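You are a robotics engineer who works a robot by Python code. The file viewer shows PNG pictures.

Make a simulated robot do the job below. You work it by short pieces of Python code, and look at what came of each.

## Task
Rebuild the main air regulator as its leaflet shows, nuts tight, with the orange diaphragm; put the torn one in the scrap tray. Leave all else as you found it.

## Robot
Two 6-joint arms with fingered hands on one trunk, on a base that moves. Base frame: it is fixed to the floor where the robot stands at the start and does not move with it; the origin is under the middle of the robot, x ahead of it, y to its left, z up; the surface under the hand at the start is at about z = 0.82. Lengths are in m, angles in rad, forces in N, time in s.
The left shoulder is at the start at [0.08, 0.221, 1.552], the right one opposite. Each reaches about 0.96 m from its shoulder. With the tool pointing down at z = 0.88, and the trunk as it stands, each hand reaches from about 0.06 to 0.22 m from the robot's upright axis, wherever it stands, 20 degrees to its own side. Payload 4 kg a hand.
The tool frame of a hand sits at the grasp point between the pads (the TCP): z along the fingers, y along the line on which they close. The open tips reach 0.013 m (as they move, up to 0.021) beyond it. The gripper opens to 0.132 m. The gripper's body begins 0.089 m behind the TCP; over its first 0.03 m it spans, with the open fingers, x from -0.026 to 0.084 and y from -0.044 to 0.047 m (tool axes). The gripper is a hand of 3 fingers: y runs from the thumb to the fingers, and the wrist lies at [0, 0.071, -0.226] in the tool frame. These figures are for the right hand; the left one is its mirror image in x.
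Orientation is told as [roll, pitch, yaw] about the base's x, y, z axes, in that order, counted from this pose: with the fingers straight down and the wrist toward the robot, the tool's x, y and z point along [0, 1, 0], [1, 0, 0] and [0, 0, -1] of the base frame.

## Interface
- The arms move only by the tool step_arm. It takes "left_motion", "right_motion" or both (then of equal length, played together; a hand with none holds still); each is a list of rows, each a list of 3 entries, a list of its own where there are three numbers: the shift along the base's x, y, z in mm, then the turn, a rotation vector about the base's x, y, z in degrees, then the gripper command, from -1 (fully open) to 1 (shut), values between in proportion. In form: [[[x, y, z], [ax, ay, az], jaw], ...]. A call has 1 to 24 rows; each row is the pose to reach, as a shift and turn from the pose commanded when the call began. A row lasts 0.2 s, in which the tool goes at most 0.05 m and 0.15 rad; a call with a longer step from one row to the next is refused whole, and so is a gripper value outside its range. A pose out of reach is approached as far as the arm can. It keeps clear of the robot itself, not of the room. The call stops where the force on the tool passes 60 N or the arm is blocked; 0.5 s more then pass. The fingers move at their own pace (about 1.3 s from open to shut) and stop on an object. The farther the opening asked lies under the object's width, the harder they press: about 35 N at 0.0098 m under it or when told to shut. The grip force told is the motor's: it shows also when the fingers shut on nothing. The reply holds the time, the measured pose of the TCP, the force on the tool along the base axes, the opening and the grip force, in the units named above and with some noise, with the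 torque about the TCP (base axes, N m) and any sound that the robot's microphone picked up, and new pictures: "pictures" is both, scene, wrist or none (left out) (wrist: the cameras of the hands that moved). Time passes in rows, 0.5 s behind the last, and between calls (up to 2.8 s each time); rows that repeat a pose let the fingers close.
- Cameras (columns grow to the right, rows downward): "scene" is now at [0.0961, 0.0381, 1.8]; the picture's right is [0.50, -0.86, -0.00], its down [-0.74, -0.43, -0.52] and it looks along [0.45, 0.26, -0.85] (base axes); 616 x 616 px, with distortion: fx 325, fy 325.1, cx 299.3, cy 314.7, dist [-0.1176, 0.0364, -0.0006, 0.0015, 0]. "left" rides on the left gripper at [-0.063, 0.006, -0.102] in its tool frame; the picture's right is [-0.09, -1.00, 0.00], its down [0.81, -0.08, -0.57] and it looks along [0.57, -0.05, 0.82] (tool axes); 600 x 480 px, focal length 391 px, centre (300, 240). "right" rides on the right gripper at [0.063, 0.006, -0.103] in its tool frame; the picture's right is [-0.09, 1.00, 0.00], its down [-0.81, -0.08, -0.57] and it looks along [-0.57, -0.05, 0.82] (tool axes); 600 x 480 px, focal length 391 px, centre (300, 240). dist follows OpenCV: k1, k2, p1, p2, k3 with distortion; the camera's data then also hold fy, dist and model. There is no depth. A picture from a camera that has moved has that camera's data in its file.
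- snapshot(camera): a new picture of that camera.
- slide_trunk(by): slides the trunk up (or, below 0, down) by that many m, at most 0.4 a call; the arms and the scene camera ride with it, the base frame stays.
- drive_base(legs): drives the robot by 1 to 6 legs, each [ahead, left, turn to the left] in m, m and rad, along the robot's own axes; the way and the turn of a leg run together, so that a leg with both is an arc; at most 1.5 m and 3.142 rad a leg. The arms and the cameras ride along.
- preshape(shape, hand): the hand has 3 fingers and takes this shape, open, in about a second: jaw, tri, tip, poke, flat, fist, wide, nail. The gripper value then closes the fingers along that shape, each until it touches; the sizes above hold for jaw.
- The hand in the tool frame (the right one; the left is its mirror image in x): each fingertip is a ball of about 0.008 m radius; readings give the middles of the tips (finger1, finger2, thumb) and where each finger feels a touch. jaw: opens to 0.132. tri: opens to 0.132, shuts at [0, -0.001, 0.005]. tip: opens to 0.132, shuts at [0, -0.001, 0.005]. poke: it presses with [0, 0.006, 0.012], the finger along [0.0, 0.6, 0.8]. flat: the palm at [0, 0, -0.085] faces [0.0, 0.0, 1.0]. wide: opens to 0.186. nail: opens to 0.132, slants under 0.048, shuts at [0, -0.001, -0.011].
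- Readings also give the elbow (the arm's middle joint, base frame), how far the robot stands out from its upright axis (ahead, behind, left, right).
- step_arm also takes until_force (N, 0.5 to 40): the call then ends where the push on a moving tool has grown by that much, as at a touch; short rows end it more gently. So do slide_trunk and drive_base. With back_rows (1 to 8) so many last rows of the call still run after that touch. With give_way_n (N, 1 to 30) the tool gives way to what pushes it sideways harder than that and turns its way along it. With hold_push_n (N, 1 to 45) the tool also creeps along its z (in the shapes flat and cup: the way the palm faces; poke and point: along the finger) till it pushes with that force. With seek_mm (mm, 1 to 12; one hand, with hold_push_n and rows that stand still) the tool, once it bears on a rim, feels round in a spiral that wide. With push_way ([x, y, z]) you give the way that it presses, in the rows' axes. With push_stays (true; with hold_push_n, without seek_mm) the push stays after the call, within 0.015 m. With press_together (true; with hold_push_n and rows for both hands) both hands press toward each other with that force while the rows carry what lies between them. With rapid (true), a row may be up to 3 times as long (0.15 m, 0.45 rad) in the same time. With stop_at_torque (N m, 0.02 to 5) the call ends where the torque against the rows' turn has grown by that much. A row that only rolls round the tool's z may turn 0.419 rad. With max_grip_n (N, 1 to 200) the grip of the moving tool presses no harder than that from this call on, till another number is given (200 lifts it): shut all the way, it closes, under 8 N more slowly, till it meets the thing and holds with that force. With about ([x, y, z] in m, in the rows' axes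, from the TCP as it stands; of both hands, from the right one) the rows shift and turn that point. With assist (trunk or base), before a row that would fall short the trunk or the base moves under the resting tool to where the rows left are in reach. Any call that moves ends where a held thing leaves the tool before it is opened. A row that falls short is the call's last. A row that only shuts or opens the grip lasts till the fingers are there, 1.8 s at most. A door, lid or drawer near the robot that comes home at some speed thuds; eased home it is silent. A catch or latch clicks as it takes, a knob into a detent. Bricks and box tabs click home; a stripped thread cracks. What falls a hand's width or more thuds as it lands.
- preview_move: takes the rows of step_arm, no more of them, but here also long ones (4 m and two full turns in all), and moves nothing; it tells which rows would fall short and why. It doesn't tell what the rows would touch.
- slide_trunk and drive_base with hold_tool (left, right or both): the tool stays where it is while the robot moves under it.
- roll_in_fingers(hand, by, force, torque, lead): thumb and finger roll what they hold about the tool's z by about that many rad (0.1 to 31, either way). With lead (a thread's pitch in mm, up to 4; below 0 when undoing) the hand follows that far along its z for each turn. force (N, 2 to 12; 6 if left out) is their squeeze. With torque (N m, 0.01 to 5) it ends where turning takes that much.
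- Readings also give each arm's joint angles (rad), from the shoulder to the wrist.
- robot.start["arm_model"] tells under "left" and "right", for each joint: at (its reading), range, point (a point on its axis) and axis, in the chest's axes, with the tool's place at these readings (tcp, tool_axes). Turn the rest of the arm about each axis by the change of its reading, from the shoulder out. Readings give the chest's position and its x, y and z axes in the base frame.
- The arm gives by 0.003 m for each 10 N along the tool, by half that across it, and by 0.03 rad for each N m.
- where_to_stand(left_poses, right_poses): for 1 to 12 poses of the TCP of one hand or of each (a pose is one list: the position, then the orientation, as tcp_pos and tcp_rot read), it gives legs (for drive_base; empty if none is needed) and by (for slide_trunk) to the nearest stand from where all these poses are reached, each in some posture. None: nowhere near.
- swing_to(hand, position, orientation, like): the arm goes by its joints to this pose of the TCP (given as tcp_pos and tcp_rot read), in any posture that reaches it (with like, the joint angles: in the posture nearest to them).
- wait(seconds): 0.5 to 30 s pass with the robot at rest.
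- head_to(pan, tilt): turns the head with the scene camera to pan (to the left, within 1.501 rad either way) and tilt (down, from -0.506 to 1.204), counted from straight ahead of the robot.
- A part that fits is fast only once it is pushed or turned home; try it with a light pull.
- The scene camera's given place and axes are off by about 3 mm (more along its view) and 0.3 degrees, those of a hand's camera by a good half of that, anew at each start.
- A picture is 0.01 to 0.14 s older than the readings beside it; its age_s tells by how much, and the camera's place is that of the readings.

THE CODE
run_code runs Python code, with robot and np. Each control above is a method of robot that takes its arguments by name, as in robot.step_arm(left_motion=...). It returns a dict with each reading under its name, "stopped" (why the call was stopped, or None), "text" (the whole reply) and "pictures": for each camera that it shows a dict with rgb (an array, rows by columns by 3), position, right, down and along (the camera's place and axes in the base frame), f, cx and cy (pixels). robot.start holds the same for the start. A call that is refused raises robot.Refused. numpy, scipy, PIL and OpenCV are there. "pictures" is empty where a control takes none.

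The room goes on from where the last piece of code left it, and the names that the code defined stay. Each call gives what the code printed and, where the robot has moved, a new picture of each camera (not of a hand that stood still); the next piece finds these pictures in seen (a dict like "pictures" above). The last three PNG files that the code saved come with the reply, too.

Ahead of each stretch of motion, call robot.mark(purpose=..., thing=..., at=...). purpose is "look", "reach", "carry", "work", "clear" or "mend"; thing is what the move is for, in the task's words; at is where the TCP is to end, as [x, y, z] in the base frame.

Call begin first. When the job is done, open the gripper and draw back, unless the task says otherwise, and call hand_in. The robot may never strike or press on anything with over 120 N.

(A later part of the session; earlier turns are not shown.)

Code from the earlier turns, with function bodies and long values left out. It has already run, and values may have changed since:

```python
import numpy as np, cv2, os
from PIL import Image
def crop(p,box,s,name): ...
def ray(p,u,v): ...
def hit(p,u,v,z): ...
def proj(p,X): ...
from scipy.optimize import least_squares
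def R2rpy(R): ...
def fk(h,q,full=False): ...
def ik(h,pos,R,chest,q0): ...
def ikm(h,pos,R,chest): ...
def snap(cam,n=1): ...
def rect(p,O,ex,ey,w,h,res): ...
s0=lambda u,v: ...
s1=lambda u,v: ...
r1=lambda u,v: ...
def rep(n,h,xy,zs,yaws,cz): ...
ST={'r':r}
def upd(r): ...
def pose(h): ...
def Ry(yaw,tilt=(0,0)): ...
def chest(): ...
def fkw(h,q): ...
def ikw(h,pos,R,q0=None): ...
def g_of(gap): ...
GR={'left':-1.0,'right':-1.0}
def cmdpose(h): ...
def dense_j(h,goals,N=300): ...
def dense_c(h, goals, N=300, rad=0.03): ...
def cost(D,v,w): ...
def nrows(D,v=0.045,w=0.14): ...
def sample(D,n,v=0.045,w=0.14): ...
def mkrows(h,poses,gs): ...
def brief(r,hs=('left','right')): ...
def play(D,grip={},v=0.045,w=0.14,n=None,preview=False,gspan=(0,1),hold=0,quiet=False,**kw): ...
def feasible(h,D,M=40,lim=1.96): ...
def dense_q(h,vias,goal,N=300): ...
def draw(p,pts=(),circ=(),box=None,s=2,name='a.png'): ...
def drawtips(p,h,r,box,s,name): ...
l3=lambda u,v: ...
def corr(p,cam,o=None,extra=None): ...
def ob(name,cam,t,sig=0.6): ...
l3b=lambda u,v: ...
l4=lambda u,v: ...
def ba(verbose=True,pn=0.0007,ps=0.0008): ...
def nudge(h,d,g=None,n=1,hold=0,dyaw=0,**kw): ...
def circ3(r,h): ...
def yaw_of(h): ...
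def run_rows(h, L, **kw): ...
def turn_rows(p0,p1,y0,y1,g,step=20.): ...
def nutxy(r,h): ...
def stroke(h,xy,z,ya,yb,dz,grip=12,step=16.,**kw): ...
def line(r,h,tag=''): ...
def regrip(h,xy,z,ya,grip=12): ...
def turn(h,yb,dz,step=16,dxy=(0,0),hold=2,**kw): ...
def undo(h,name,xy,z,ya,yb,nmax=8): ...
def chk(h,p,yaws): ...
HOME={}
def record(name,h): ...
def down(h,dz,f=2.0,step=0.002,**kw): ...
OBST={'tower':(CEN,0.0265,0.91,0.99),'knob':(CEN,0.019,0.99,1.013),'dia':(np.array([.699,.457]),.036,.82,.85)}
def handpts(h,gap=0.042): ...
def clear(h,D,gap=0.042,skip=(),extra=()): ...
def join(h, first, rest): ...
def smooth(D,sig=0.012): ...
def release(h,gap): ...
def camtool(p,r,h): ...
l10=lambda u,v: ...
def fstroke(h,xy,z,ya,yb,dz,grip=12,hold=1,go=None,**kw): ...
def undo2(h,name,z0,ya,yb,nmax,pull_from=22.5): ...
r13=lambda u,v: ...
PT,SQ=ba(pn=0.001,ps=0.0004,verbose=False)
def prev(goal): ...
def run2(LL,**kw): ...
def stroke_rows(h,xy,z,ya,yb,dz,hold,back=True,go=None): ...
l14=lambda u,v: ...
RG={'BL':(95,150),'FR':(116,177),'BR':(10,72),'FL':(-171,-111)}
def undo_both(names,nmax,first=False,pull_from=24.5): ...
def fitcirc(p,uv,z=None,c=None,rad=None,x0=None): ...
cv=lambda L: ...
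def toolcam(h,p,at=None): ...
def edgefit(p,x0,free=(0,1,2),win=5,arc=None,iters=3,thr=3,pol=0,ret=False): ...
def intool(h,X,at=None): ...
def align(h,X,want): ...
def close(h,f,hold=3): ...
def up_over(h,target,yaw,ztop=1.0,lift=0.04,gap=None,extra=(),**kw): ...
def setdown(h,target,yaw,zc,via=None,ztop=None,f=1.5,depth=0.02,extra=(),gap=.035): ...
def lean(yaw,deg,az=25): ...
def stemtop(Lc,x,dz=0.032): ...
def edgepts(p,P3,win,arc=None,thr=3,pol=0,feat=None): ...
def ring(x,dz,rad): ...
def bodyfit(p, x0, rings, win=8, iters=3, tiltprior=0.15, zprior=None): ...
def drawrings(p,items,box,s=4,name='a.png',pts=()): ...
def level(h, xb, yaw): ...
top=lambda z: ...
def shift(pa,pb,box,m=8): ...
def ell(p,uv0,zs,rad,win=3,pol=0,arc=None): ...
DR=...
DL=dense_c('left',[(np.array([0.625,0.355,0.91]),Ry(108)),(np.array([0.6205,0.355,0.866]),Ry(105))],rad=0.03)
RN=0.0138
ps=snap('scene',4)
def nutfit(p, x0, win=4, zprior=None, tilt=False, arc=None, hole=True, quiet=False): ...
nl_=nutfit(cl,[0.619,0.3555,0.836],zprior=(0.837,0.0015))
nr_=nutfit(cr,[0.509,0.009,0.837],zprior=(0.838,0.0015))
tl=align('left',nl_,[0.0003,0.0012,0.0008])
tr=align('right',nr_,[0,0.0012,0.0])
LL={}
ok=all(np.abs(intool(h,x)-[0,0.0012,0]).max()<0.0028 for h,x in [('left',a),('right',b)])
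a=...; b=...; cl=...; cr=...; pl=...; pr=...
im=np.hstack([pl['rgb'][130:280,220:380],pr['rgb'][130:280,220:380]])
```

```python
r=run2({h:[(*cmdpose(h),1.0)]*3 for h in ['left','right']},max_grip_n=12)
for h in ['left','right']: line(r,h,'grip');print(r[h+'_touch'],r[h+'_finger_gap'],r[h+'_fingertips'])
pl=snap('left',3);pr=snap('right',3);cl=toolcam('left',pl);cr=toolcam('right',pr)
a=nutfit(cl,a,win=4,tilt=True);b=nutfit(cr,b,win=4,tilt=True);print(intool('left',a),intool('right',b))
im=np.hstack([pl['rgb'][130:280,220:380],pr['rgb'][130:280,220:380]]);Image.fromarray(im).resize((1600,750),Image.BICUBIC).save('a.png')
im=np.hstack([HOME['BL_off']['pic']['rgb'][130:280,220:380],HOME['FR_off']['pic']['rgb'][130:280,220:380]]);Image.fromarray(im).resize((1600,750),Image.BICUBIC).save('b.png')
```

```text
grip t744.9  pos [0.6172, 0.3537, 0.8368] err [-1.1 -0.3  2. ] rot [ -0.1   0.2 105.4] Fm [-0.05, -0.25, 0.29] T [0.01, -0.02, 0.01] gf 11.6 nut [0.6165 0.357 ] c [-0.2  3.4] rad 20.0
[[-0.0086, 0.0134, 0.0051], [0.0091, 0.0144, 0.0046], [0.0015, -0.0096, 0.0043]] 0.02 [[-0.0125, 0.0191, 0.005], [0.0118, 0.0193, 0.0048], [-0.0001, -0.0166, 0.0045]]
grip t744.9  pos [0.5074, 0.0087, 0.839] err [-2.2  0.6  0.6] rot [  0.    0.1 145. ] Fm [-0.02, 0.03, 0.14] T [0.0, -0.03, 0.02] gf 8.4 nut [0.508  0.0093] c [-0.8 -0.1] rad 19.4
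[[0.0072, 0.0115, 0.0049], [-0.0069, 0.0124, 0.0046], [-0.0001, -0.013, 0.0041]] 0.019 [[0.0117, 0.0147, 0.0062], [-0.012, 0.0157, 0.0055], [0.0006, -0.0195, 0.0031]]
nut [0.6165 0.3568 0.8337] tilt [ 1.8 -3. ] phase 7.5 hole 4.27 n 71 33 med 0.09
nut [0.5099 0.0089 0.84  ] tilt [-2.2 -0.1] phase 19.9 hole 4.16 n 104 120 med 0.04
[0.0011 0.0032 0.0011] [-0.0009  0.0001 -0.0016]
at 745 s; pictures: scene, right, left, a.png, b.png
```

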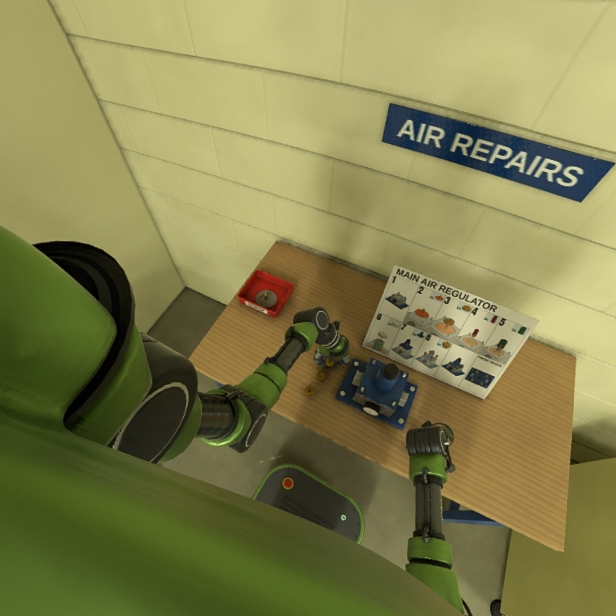

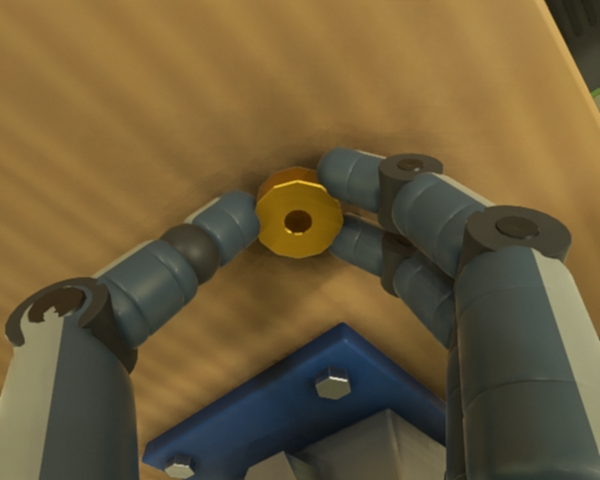

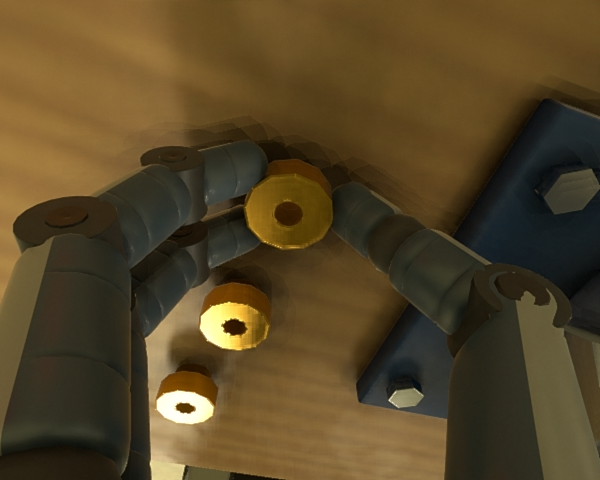

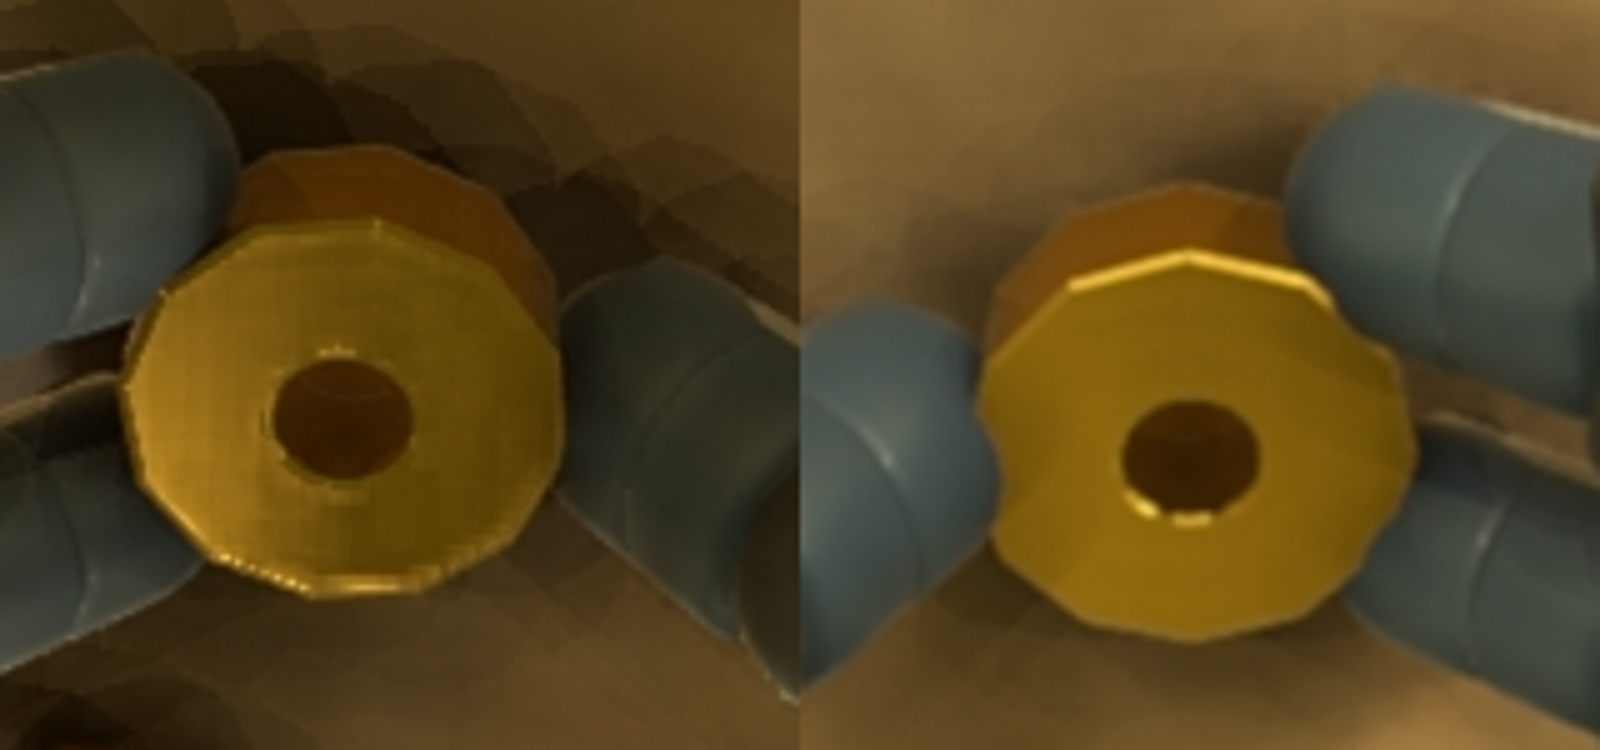

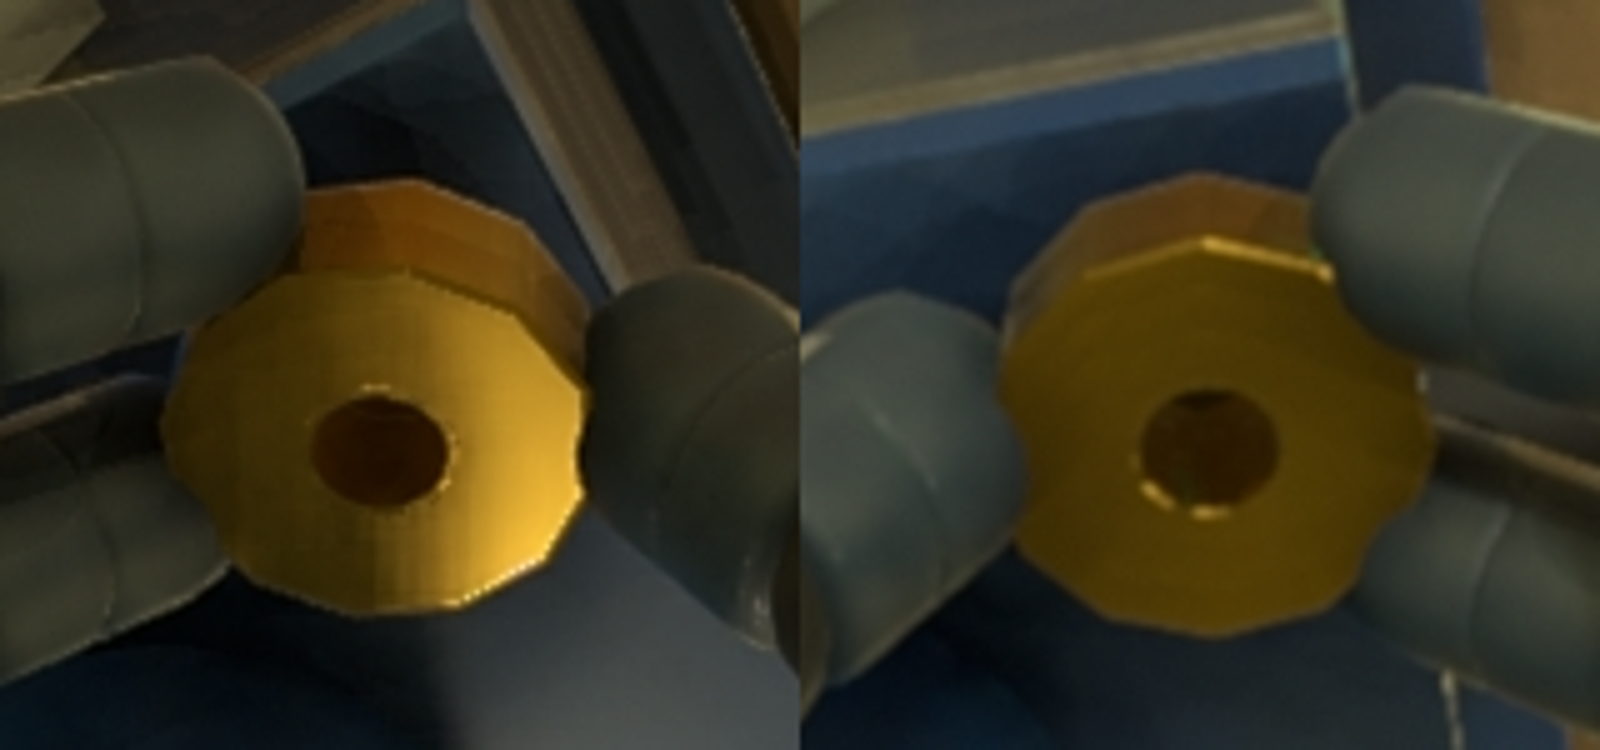

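```python
CIN={'left':np.array([0.0003,0.0033,-0.0003]),'right':np.array([-0.0007,0.0,-0.0012])}
for k in ['tBL','tFR']: OBST.pop(k,None)
robot.mark(purpose='carry',thing='nuts',at=[0.6487,0.2311,0.936])
D={}
for k,h,via in [('BL','left',(0.636,0.285,0.955)),('FR','right',(0.535,0.082,0.955))]:
    p0,R=cmdpose(h);y=RG[k][1];R1=Ry(y);t=np.r_[PT[k][:2],0.972]-R1@CIN[h]
    D[h]=dense_c(h,[(p0+[0,0,0.04],R),(np.array(via),Ry(y-8)),(t,R1)],rad=0.035)
    clear(h,D[h],gap=0.022,extra=np.array([[0,0,0.011,0.007],[0,0,0.005,0.014]]))
    print(t)
r=play(D,v=0.032,hold=1)
pl=snap('left',3);pr=snap('right',3);cl=toolcam('left',pl);cr=toolcam('right',pr)
draw(cl,circ=[(np.r_[PT['BL'][:2],0.9255],0.0029),(np.r_[PT['BL'][:2],0.912],0.0048)],box=(220,90,380,270),s=5,name='a.png')
draw(cr,circ=[(np.r_[PT['FR'][:2],0.9255],0.0029),(np.r_[PT['FR'][:2],0.912],0.0048)],box=(220,90,380,270),s=5,name='b.png')
```

```text
clearance {'table': (-0.004, 0.0), 'body': (0.033, 0.88), 'nBL': (0.023, 0.94), 'tBR': (0.019, 0.0), 'tower': (0.018, 0.99), 'knob': (0.024, 0.99)}
[0.6505 0.2299 0.9717]
clearance {'table': (-0.001, 0.0), 'body': (0.033, 0.89), 'nFR': (0.023, 0.93), 'tower': (0.017, 0.99), 'knob': (0.019, 0.99)}
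[0.5588 0.1327 0.9708]
t 747.5 stopped None chest z 1.5514 left_touch: [[-0.0087, 0.0139, 0.0043], [0.0089, 0.0141, 0.0038], [0.0009, -0.0108, 0.0036]] right_touch: [[0.0076, 0.011, 0.0057], [-0.0069, 0.0122, 0.0048], [0.0001, -0.0118, 0.0039]] left joints allow a turn about the tool's z of: [1.92, 0.0] right joints allow a turn about the tool's z of: [1.047, -0.349]
  left pos [0.6498, 0.2295, 0.9722] rot [ -0.2  -0.2 150.1] F [0.1, 0.2, -0.2] T [0.0, 0.01, -0.01] gap 0.021 gf 12.1 
    tips [[-0.0125, 0.0191, 0.005], [0.0122, 0.0195, 0.0038], [-0.0001, -0.0166, 0.0045]] q [-0.36, 0.106, 0.0, 1.623, 0.115, -1.04, 2.955]
  right pos [0.559, 0.1336, 0.9701] rot [  0.1  -0.1 176.8] F [1.2, 0.0, -0.7] T [0.0, 0.0, 0.0] gap 0.0186 gf 8.4 
    tips [[0.0117, 0.0147, 0.0062], [-0.012, 0.0157, 0.0055], [0.0006, -0.0195, 0.0031]] q [-0.517, -0.112, 0.0, 1.857, -0.393, -1.161, -2.519]
at 748 s; pictures: scene, right, left, a.png, b.png
```

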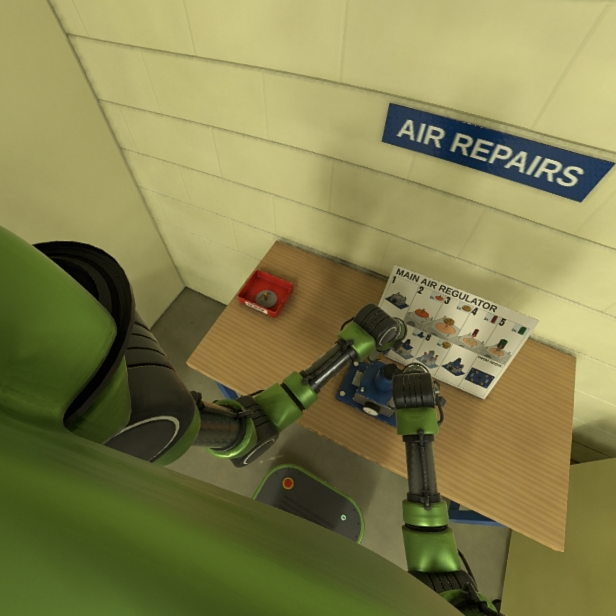

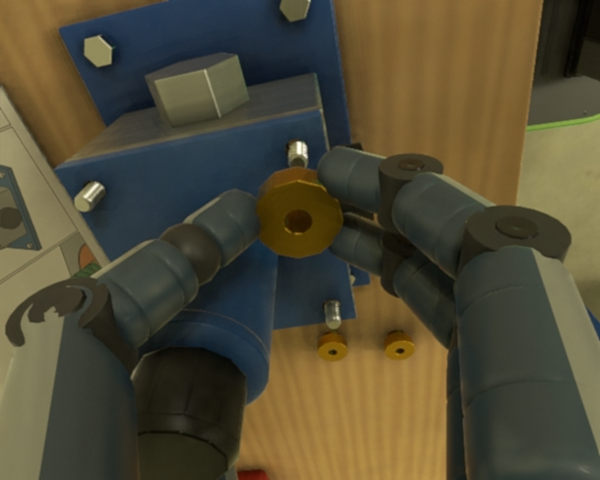

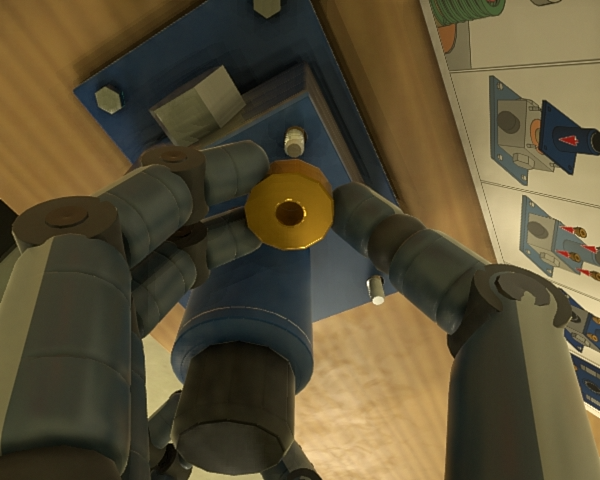

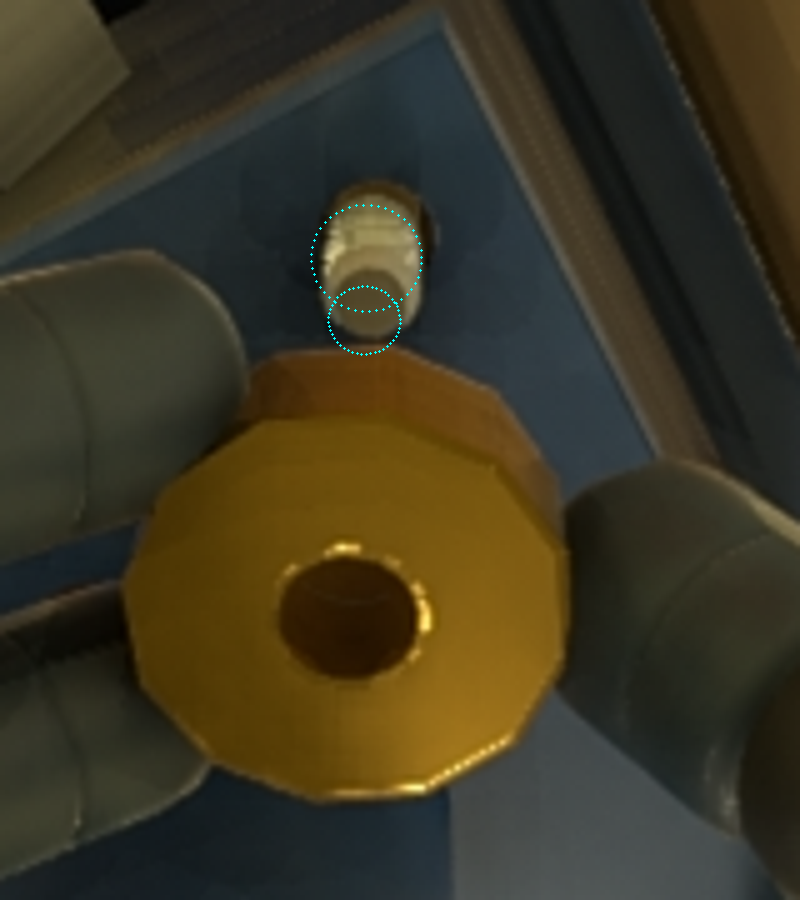

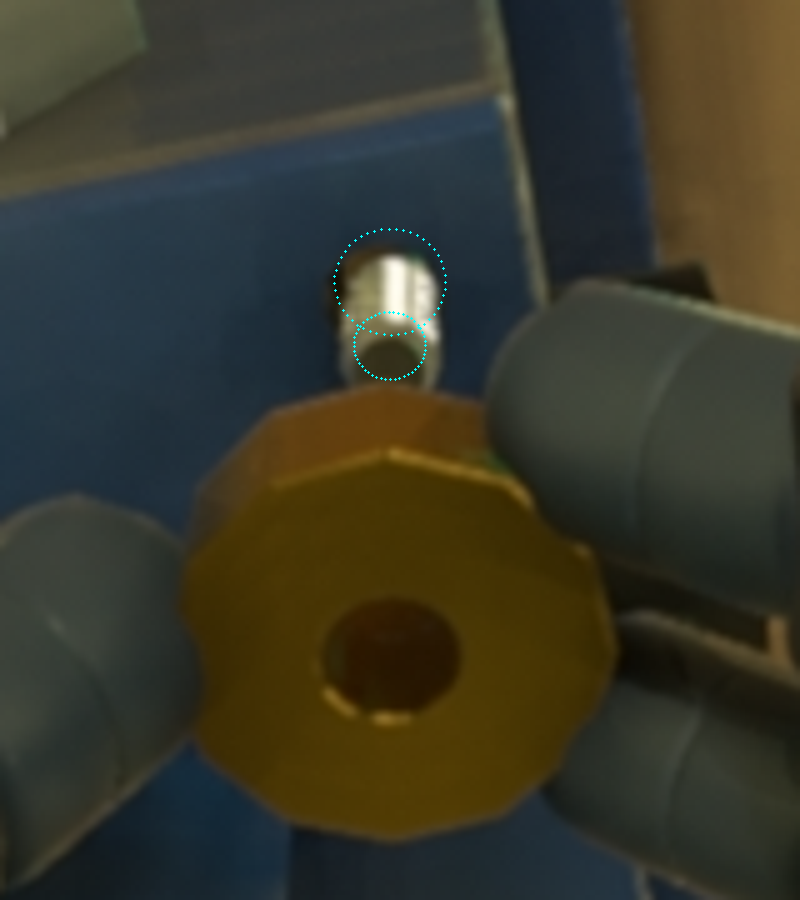

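```python
def zoom(p,cs,name,w=20,s=14,gain=1.0):
    T=[]
    for u,v in cs:
        t=np.array(Image.fromarray(p['rgb']).crop((u-w,v-w,u+w,v+w)).resize((2*w*s,2*w*s),Image.BICUBIC)).astype(float)*gain;t=np.clip(t,0,255).astype(np.uint8)
        for k in range(0,2*w+1,5):
            c=int((k+0.5)*s);cv2.line(t,(c,0),(c,12 if k%10 else 24),(0,255,255),1);cv2.line(t,(0,c),(12 if k%10 else 24,c),(0,255,255),1)
        T.append(t)
    Image.fromarray(np.hstack(T)).save(name)
zoom(pr,[(297,160),(88,200),(333,316)],'a.png');zoom(pl,[(294,146),(377,294)],'b.png')
for c,h,uv in [(cr,'right',[(297.1,163.9),(83.5,203),(333.5,322)]),(cl,'left',[(293.3,150.1),(378.5,300)])]:
    Q=np.array([hit(c,u,v,0.9255) for u,v in uv]);print(h,Q,np.linalg.norm(Q[1:]-Q[0],axis=1))
    print(intool(h,Q[0]));print(circ3(ST['r'],h))
a=nutfit(cl,cmdpose('left')[0]+cmdpose('left')[1]@CIN['left'],win=3,tilt=True);b=nutfit(cr,cmdpose('right')[0]+cmdpose('right')[1]@CIN['right'],win=3,tilt=True);print(intool('left',a),intool('right',b))
```

```text
right [[0.5594 0.1356 0.9255]
 [0.6536 0.1401 0.9255]
 [0.5536 0.2299 0.9255]] [0.0944 0.0944]
[-0.0029 -0.0004  0.0453]
(array([-0.0008, -0.0001]), np.float64(0.019405266743188956))
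left [[0.6485 0.2325 0.9255]
 [0.6537 0.1386 0.9255]] [0.0941]
[-0.0012  0.0031  0.0462]
(array([0.0001, 0.0035]), np.float64(0.02007620771540266))
nut [0.6473 0.2316 0.9722] tilt [1.3 0.9] phase 24.9 hole 4.35 n 108 120 med 0.04
nut [0.5587 0.134  0.9717] tilt [-1.4 -1.9] phase 21.9 hole 4.19 n 90 120 med 0.05
[ 0.0001  0.0037 -0.0005] [-0.0012  0.0002 -0.0009]
at 748 s; pictures: a.png, b.png
```

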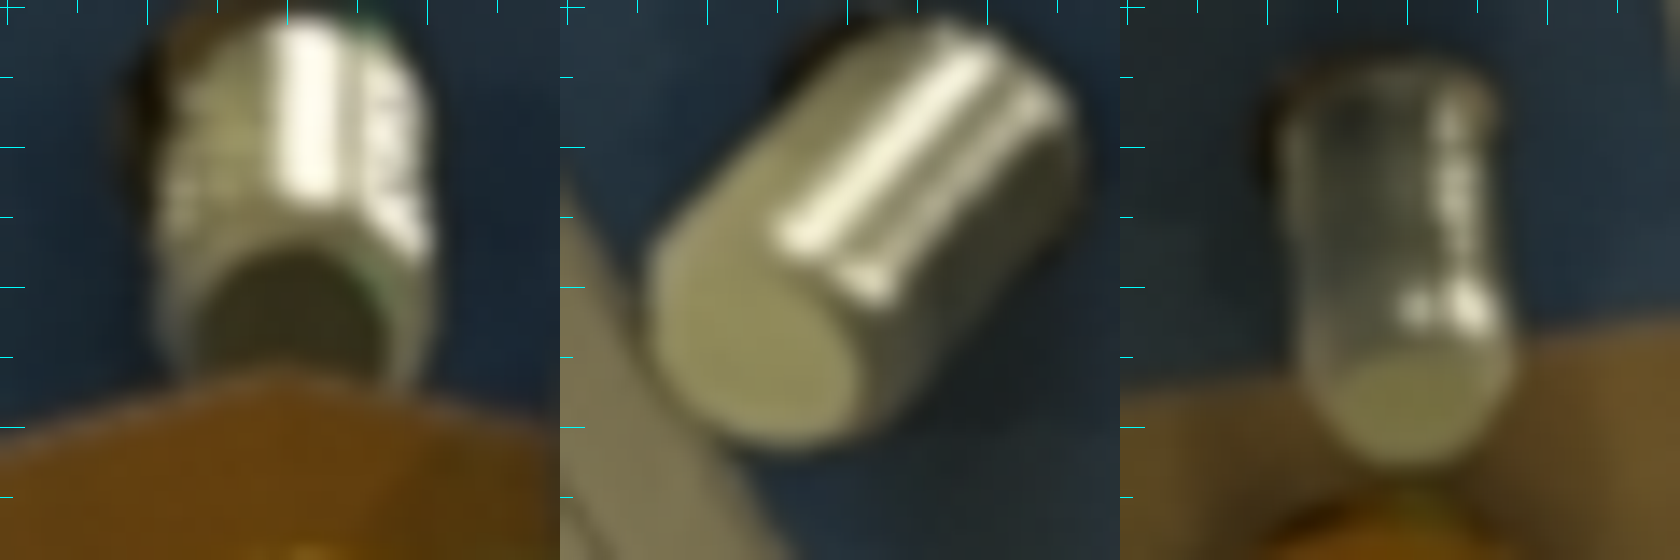

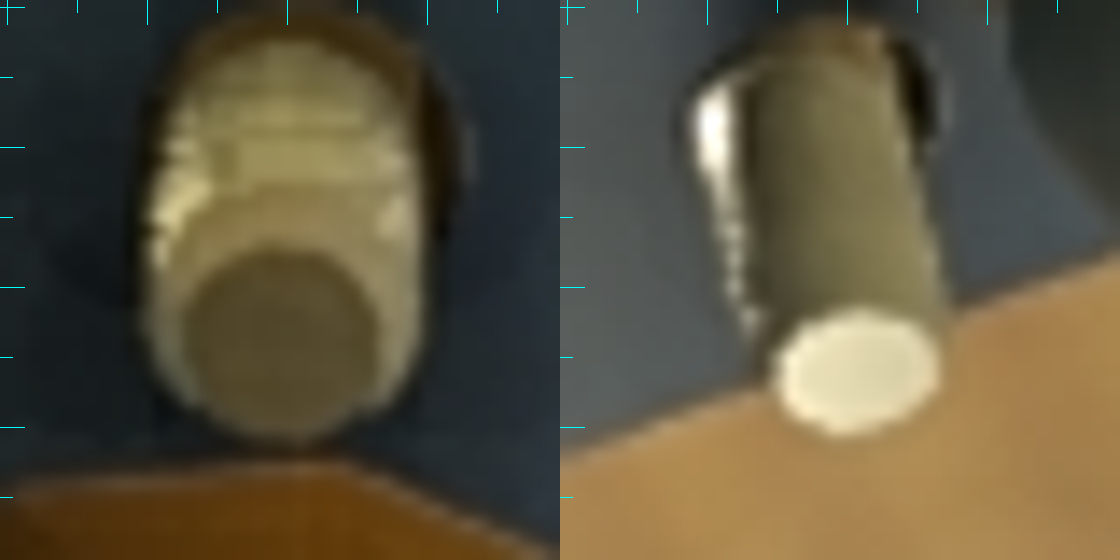

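```python
CIN={'left':np.array([0.0001,0.0036,-0.0005]),'right':np.array([-0.0009,0.0,-0.001])}
LL={}
for h,d in [('left',[-0.0013,-0.0005,0]),('right',[-0.0014,-0.0004,0])]:
    p0,R=cmdpose(h);xy=(p0+R@np.array(d))[:2];print(h,xy)
    LL[h]=[(np.r_[xy,z],R,1.0) for z in [0.967,0.962,0.957,0.952,0.948,0.9455,0.943,0.941,0.939,0.937]]
r=run2(LL,until_force=2.5);brief(r)
pl=snap('left',3);pr=snap('right',3);cl=toolcam('left',pl);cr=toolcam('right',pr)
im=np.hstack([pl['rgb'][110:280,220:380],pr['rgb'][110:280,220:380]]);Image.fromarray(im).resize((1600,850),Image.BICUBIC).save('a.png')
im=np.hstack([HOME['BL_off']['pic']['rgb'][110:280,220:380],HOME['FR_off']['pic']['rgb'][110:280,220:380]]);Image.fromarray(im).resize((1600,850),Image.BICUBIC).save('b.png')
```

```text
left [0.6516 0.2308]
right [0.5593 0.1341]
t 749.7 stopped stopped in row 8 (right hand): the force on the tool changed by as much as was asked; the commanded pose now lies on the row's line, as far along as the tool got chest z 1.5513 left_touch: [[-0.0087, 0.0146, 0.005], [0.0088, 0.0139, 0.0038], [0.0009, -0.0112, 0.0042]] right_touch: [[0.0068, 0.0106, 0.0049], [-0.0085, 0.0123, 0.0046], [0.0005, -0.0131, 0.0037]] left joints allow a turn about the tool's z of: [2.094, 0.0] right joints allow a turn about the tool's z of: [1.047, -0.349] stopped in row 8 (right hand): the force on the tool changed by as much as was asked; the commanded pose now lies on the row's line, as far along as the tool got
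  left pos [0.6521, 0.2307, 0.9468] rot [ -0.2  -0.2 150.1] F [0.1, -0.4, 0.2] T [-0.04, -0.01, 0.04] gap 0.021 gf 11.9 
    tips [[-0.0125, 0.0191, 0.005], [0.0122, 0.0195, 0.0038], [-0.0001, -0.0166, 0.0045]] q [-0.356, 0.11, 0.0, 1.543, 0.126, -0.965, 2.939]
  right pos [0.5596, 0.1344, 0.944] rot [  0.1  -0.1 177.1] F [-0.8, 0.2, 0.7] T [-0.05, -0.01, -0.01] gap 0.019 gf 10.4 
    tips [[0.0117, 0.0147, 0.0062], [-0.012, 0.0157, 0.0055], [0.0006, -0.0195, 0.0031]] q [-0.517, -0.112, 0.0, 1.784, -0.401, -1.091, -2.496]
at 750 s; pictures: scene, right, left, a.png, b.png
```

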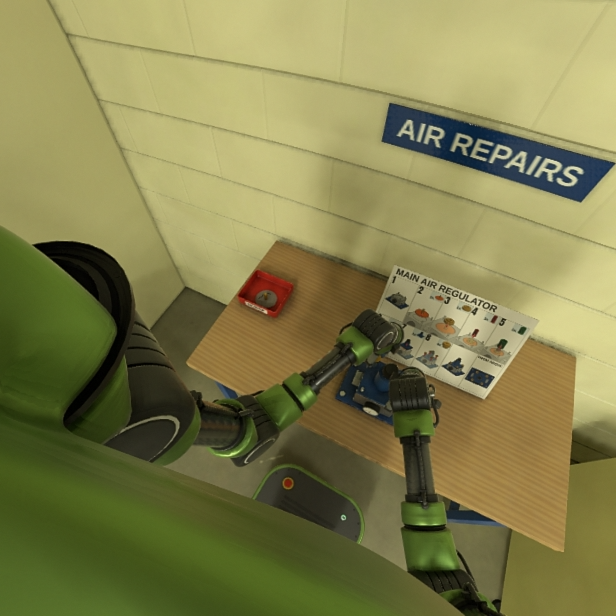

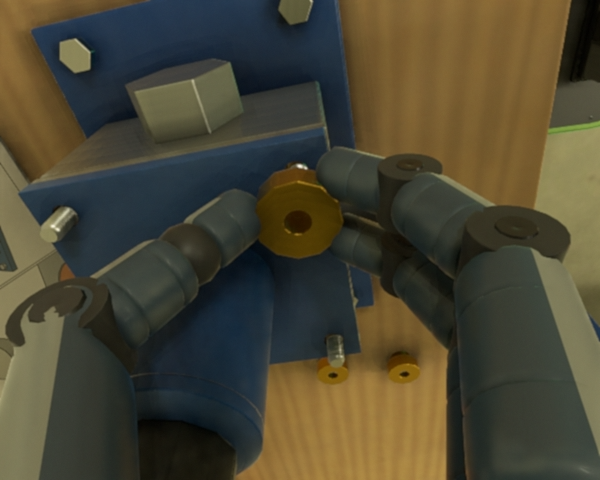

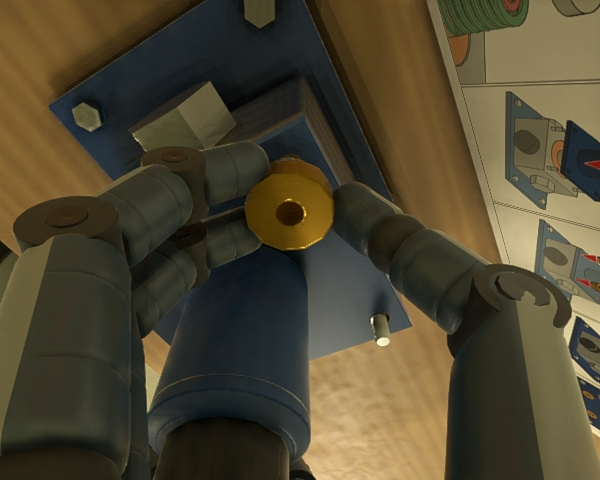

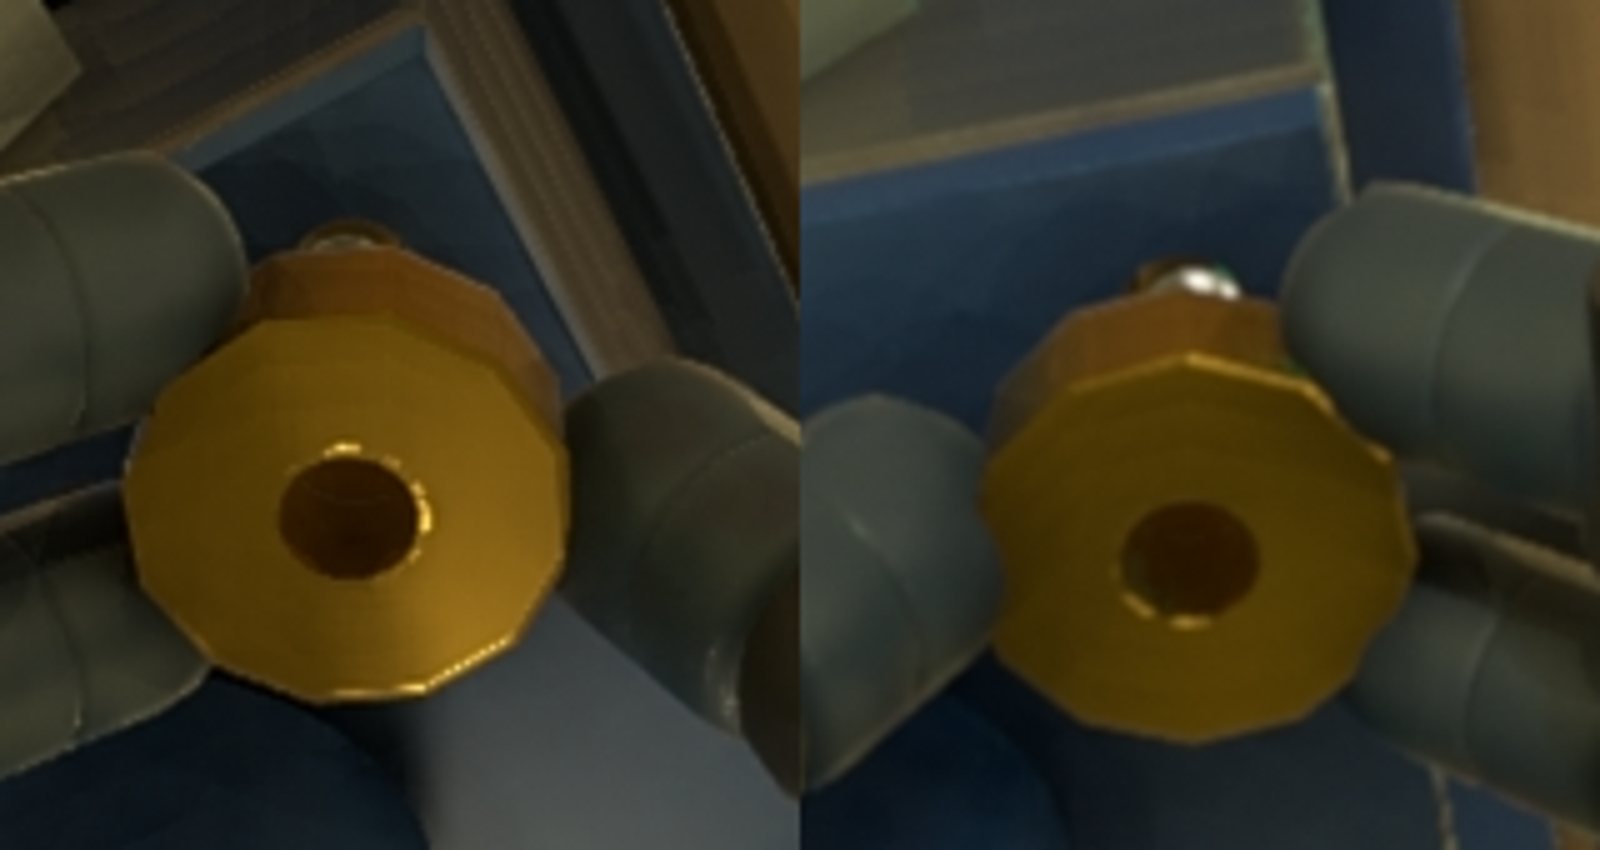

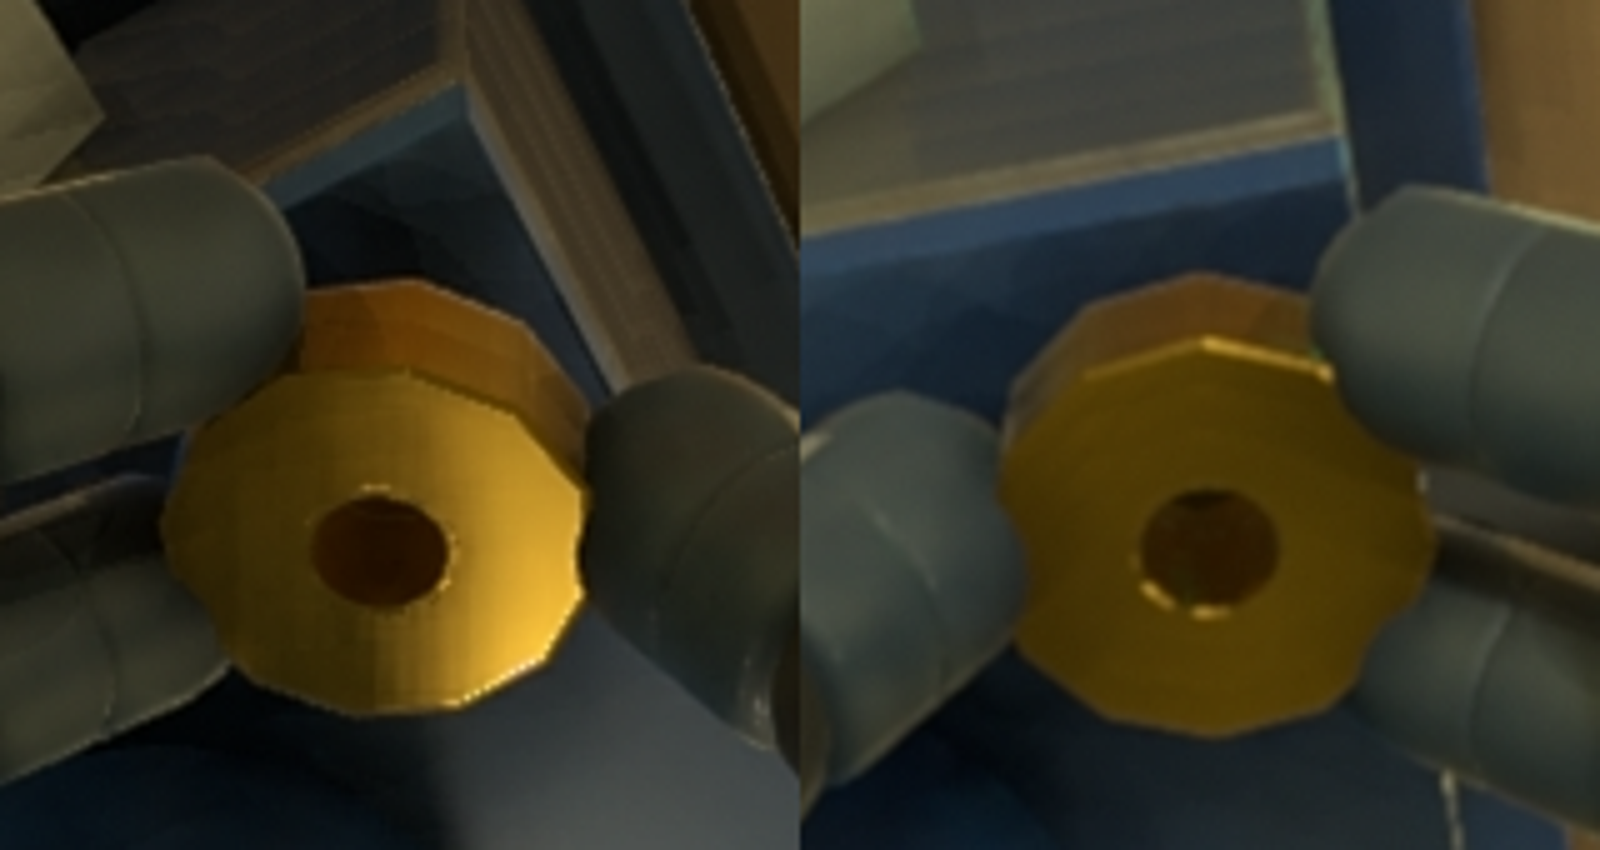

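```python
zoom(pr,[(297,170),(58,224),(336,351),(325,130)],'a.png',w=20,s=10);zoom(pl,[(290,165),(381,332),(305,120)],'b.png')
print(cmdpose('left')[0],cmdpose('right')[0])
for c,h in [(cr,'right'),(cl,'left')]:
    x=nutfit(c,cmdpose(h)[0]+cmdpose(h)[1]@CIN[h],win=3,tilt=True);print(h,intool(h,x),circ3(ST['r'],h))
```

```text
[0.6521 0.2307 0.9468] [0.5596 0.1344 0.944 ]
nut [0.5596 0.1354 0.9458] tilt [-1.5 -0.6] phase 22.1 hole 4.18 n 93 120 med 0.05
right [-0.001   0.0001 -0.0018] (array([-0.0008, -0.0001]), np.float64(0.019405266743188956))
nut [0.6488 0.2324 0.9473] tilt [1.4 0.9] phase 24.7 hole 4.34 n 103 120 med 0.05
left [ 0.0002  0.0037 -0.0005] (array([0.0001, 0.0035]), np.float64(0.02007620771540266))
at 750 s; pictures: a.png, b.png
```

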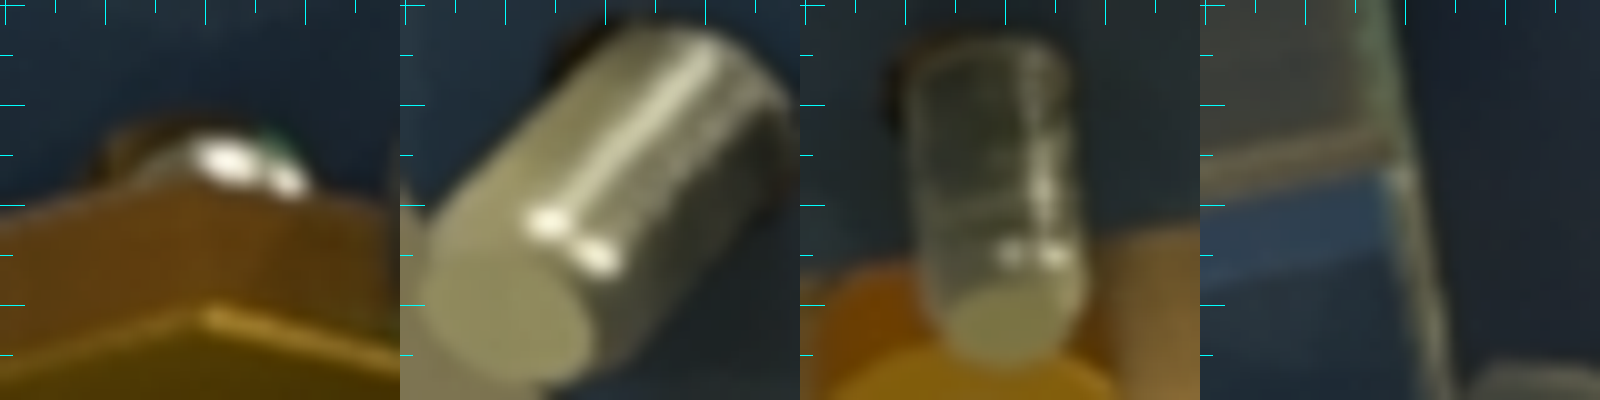

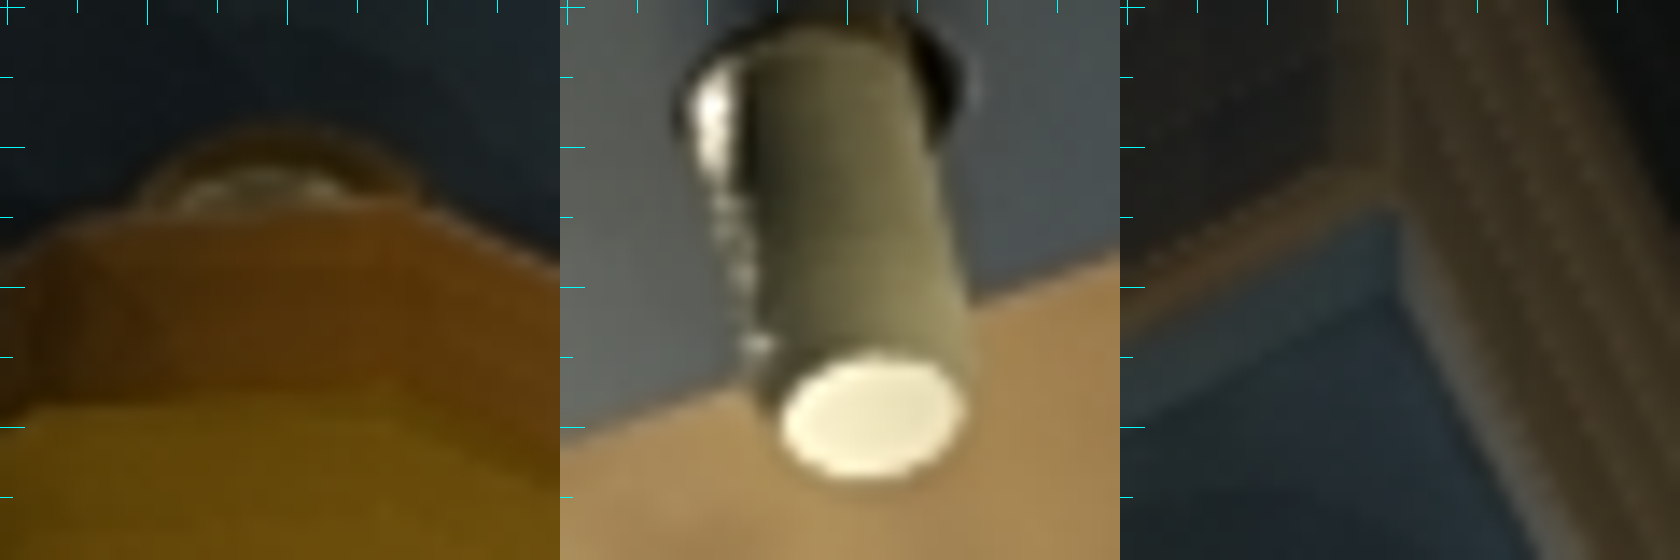

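```python
def studs(side,ang=np.radians(2.75),c=np.array([0.603,0.183])):
    Rz=np.array([[np.cos(ang),-np.sin(ang)],[np.sin(ang),np.cos(ang)]])
    return {k:np.r_[c+Rz@(np.array(v)*side/2),0.9255] for k,v in dict(BL=(1,1),BR=(1,-1),FL=(-1,1),FR=(-1,-1)).items()}
def studfit(c,h,obs,edge=None,side=0.094,fixz=None):
    o=np.array(c['position'])
    def f(y):
        S=studs(side,y[3]);res=[]
        for k,uv in obs.items(): res+=list(proj(c,S[k]+y[:3])-uv)
        if edge:
            k,uv=edge;Q=proj(c,ring(np.r_[S[k]+y[:3],0,0],-0.0133,0.004)[0]);res+=[0.3*(Q[:,0].mean()-uv[0]),0.7*(Q[:,1].min()-uv[1])]
        res+=[(y[3]-np.radians(2.75))/0.004*0.3]
        return np.array(res)
    s=least_squares(f,[0,0,0,np.radians(2.75)],x_scale=1e-3);S=studs(side,s.x[3]);print('shift',s.x[:3],'ang',np.degrees(s.x[3]).round(2),'res',s.fun.round(1))
    return {k:v+s.x[:3] for k,v in S.items()}
hovR=(np.array([0.5588,0.1327,0.9708]),Ry(177));hovL=(np.array([0.6505,0.2299,0.9717]),Ry(150))
for side in [0.094,0.095,0.096]:
    print('side',side)
    S=studfit(toolcam('right',pr,at=hovR),'right',dict(FR=(297.4,163.9),BR=(81.6,204.9),FL=(333.4,324.3)),('FR',(298,141)),side);print(' hover R',intool('right',S['FR'],at=hovR))
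    S=studfit(toolcam('left',pl,at=hovL),'left',dict(BL=(293.6,149.9),BR=(377.7,300.1)),('BL',(294.6,128.4)),side);print(' hover L',intool('left',S['BL'],at=hovL))
    S=studfit(cr,'right',dict(BR=(48.3,235.3),FL=(336.8,363.0)),('FR',(299,163)),side);print(' now R',intool('right',S['FR']))
    S=studfit(cl,'left',dict(BR=(382.8,341.2)),('BL',(289,156.3)),side);print(' now L',intool('left',S['BL']))
```

```text
side 0.094
shift [0.0002 0.0007 0.0031] ang 3.13 res [ 0.3 -0.2 -0.2  0.  -0.1 -0.3 -0.1  0.5  0.5]
 hover R [-0.0015  0.      0.0422]
shift [0.001  0.0003 0.    ] ang 2.81 res [ 0.1 -0.1 -0.   0.  -0.2  0.2  0.1]
 hover L [-0.0014  0.0029  0.0462]
shift [0.0006 0.0006 0.0022] ang 2.88 res [-0.2 -0.2  0.2 -0.2 -0.1  0.5  0.2]
 now R [0.0001 0.0006 0.0163]
shift [0.0005 0.0006 0.0008] ang 2.8 res [-0.   0.   0.1 -0.   0.1]
 now L [0.0002 0.0044 0.0205]
side 0.095
shift [0.0008 0.0019 0.0016] ang 3.14 res [ 0.3 -0.2 -0.2 -0.  -0.1 -0.3 -0.1  0.6  0.5]
 hover R [-0.0021 -0.      0.0437]
shift [ 0.0003 -0.0007 -0.0015] ang 2.8 res [ 0.1 -0.2 -0.   0.  -0.2  0.3  0.1]
 hover L [-0.0008  0.0029  0.0477]
shift [0.0011 0.0017 0.0009] ang 2.89 res [-0.2 -0.2  0.3 -0.3 -0.1  0.6  0.2]
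 now R [-0.0005  0.0005  0.0176]
shift [-0.0003 -0.0003 -0.0004] ang 2.78 res [-0.  0.  0. -0.  0.]
 now L [0.0007 0.0044 0.0217]
side 0.096
shift [0.0013 0.0031 0.    ] ang 3.15 res [ 0.3 -0.3 -0.2 -0.  -0.1 -0.3 -0.1  0.8  0.5]
 hover R [-0.0028 -0.0001  0.0453]
shift [-0.0005 -0.0018 -0.0031] ang 2.79 res [ 0.1 -0.3 -0.   0.  -0.2  0.4  0.1]
 hover L [-0.0002  0.0029  0.0493]
shift [ 0.0017  0.0029 -0.0003] ang 2.91 res [-0.2 -0.3  0.3 -0.3 -0.1  0.7  0.2]
 now R [-0.0011  0.0004  0.0188]
shift [-0.001  -0.0013 -0.0016] ang 2.77 res [-0.  0.  0. -0.  0.]
 now L [0.0012 0.0044 0.0229]
at 750 s; pictures: none, as the robot has not moved
```

```python
LL={}
for h,d,zs in [('left',[-0.0002,0.0007,0],[-0.001,-0.0025,-0.004,-0.0055,-0.007,-0.0085,-0.010]),('right',[0.0011,0.0007,0],[0,0,-0.0012,-0.0025,-0.004,-0.0055,-0.007])]:
    p0,R=cmdpose(h);p1=p0+R@np.array(d)
    LL[h]=[(p1+[0,0,z],R,1.0) for z in zs]
r=run2(LL,until_force=3);brief(r)
pl=snap('left',3);pr=snap('right',3);cl=toolcam('left',pl);cr=toolcam('right',pr)
im=np.hstack([pl['rgb'][110:280,220:380],pr['rgb'][110:280,220:380]]);Image.fromarray(im).resize((1600,850),Image.BICUBIC).save('a.png')
```

```text
t 752.2 stopped None chest z 1.5513 left_touch: [[-0.0088, 0.0123, 0.0048], [0.0092, 0.0135, 0.0056], [0.0004, -0.0111, 0.0032]] right_touch: [[0.0069, 0.0104, 0.0048], [-0.0061, 0.0121, 0.0042], [0.0003, -0.0125, 0.0042]] left joints allow a turn about the tool's z of: [2.269, 0.0] right joints allow a turn about the tool's z of: [1.047, -0.349]
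  left pos [0.6507, 0.2303, 0.9372] rot [ -0.2  -0.1 150.1] F [-0.6, -1.6, 0.1] T [-0.01, 0.03, -0.01] gap 0.021 gf 11.8 
    tips [[-0.0118, 0.018, 0.0044], [0.012, 0.0191, 0.0055], [-0.0001, -0.0166, 0.0045]] q [-0.353, 0.108, 0.0, 1.517, 0.131, -0.937, 2.93]
  right pos [0.5585, 0.1321, 0.9375] rot [  0.1  -0.1 177.1] F [0.7, 0.5, -0.6] T [0.0, 0.01, 0.01] gap 0.0189 gf 8.3 
    tips [[0.0119, 0.0152, 0.0046], [-0.012, 0.0157, 0.0055], [0.0002, -0.0183, 0.0037]] q [-0.513, -0.117, 0.0, 1.77, -0.403, -1.072, -2.491]
at 752 s; pictures: scene, right, left, a.png
```

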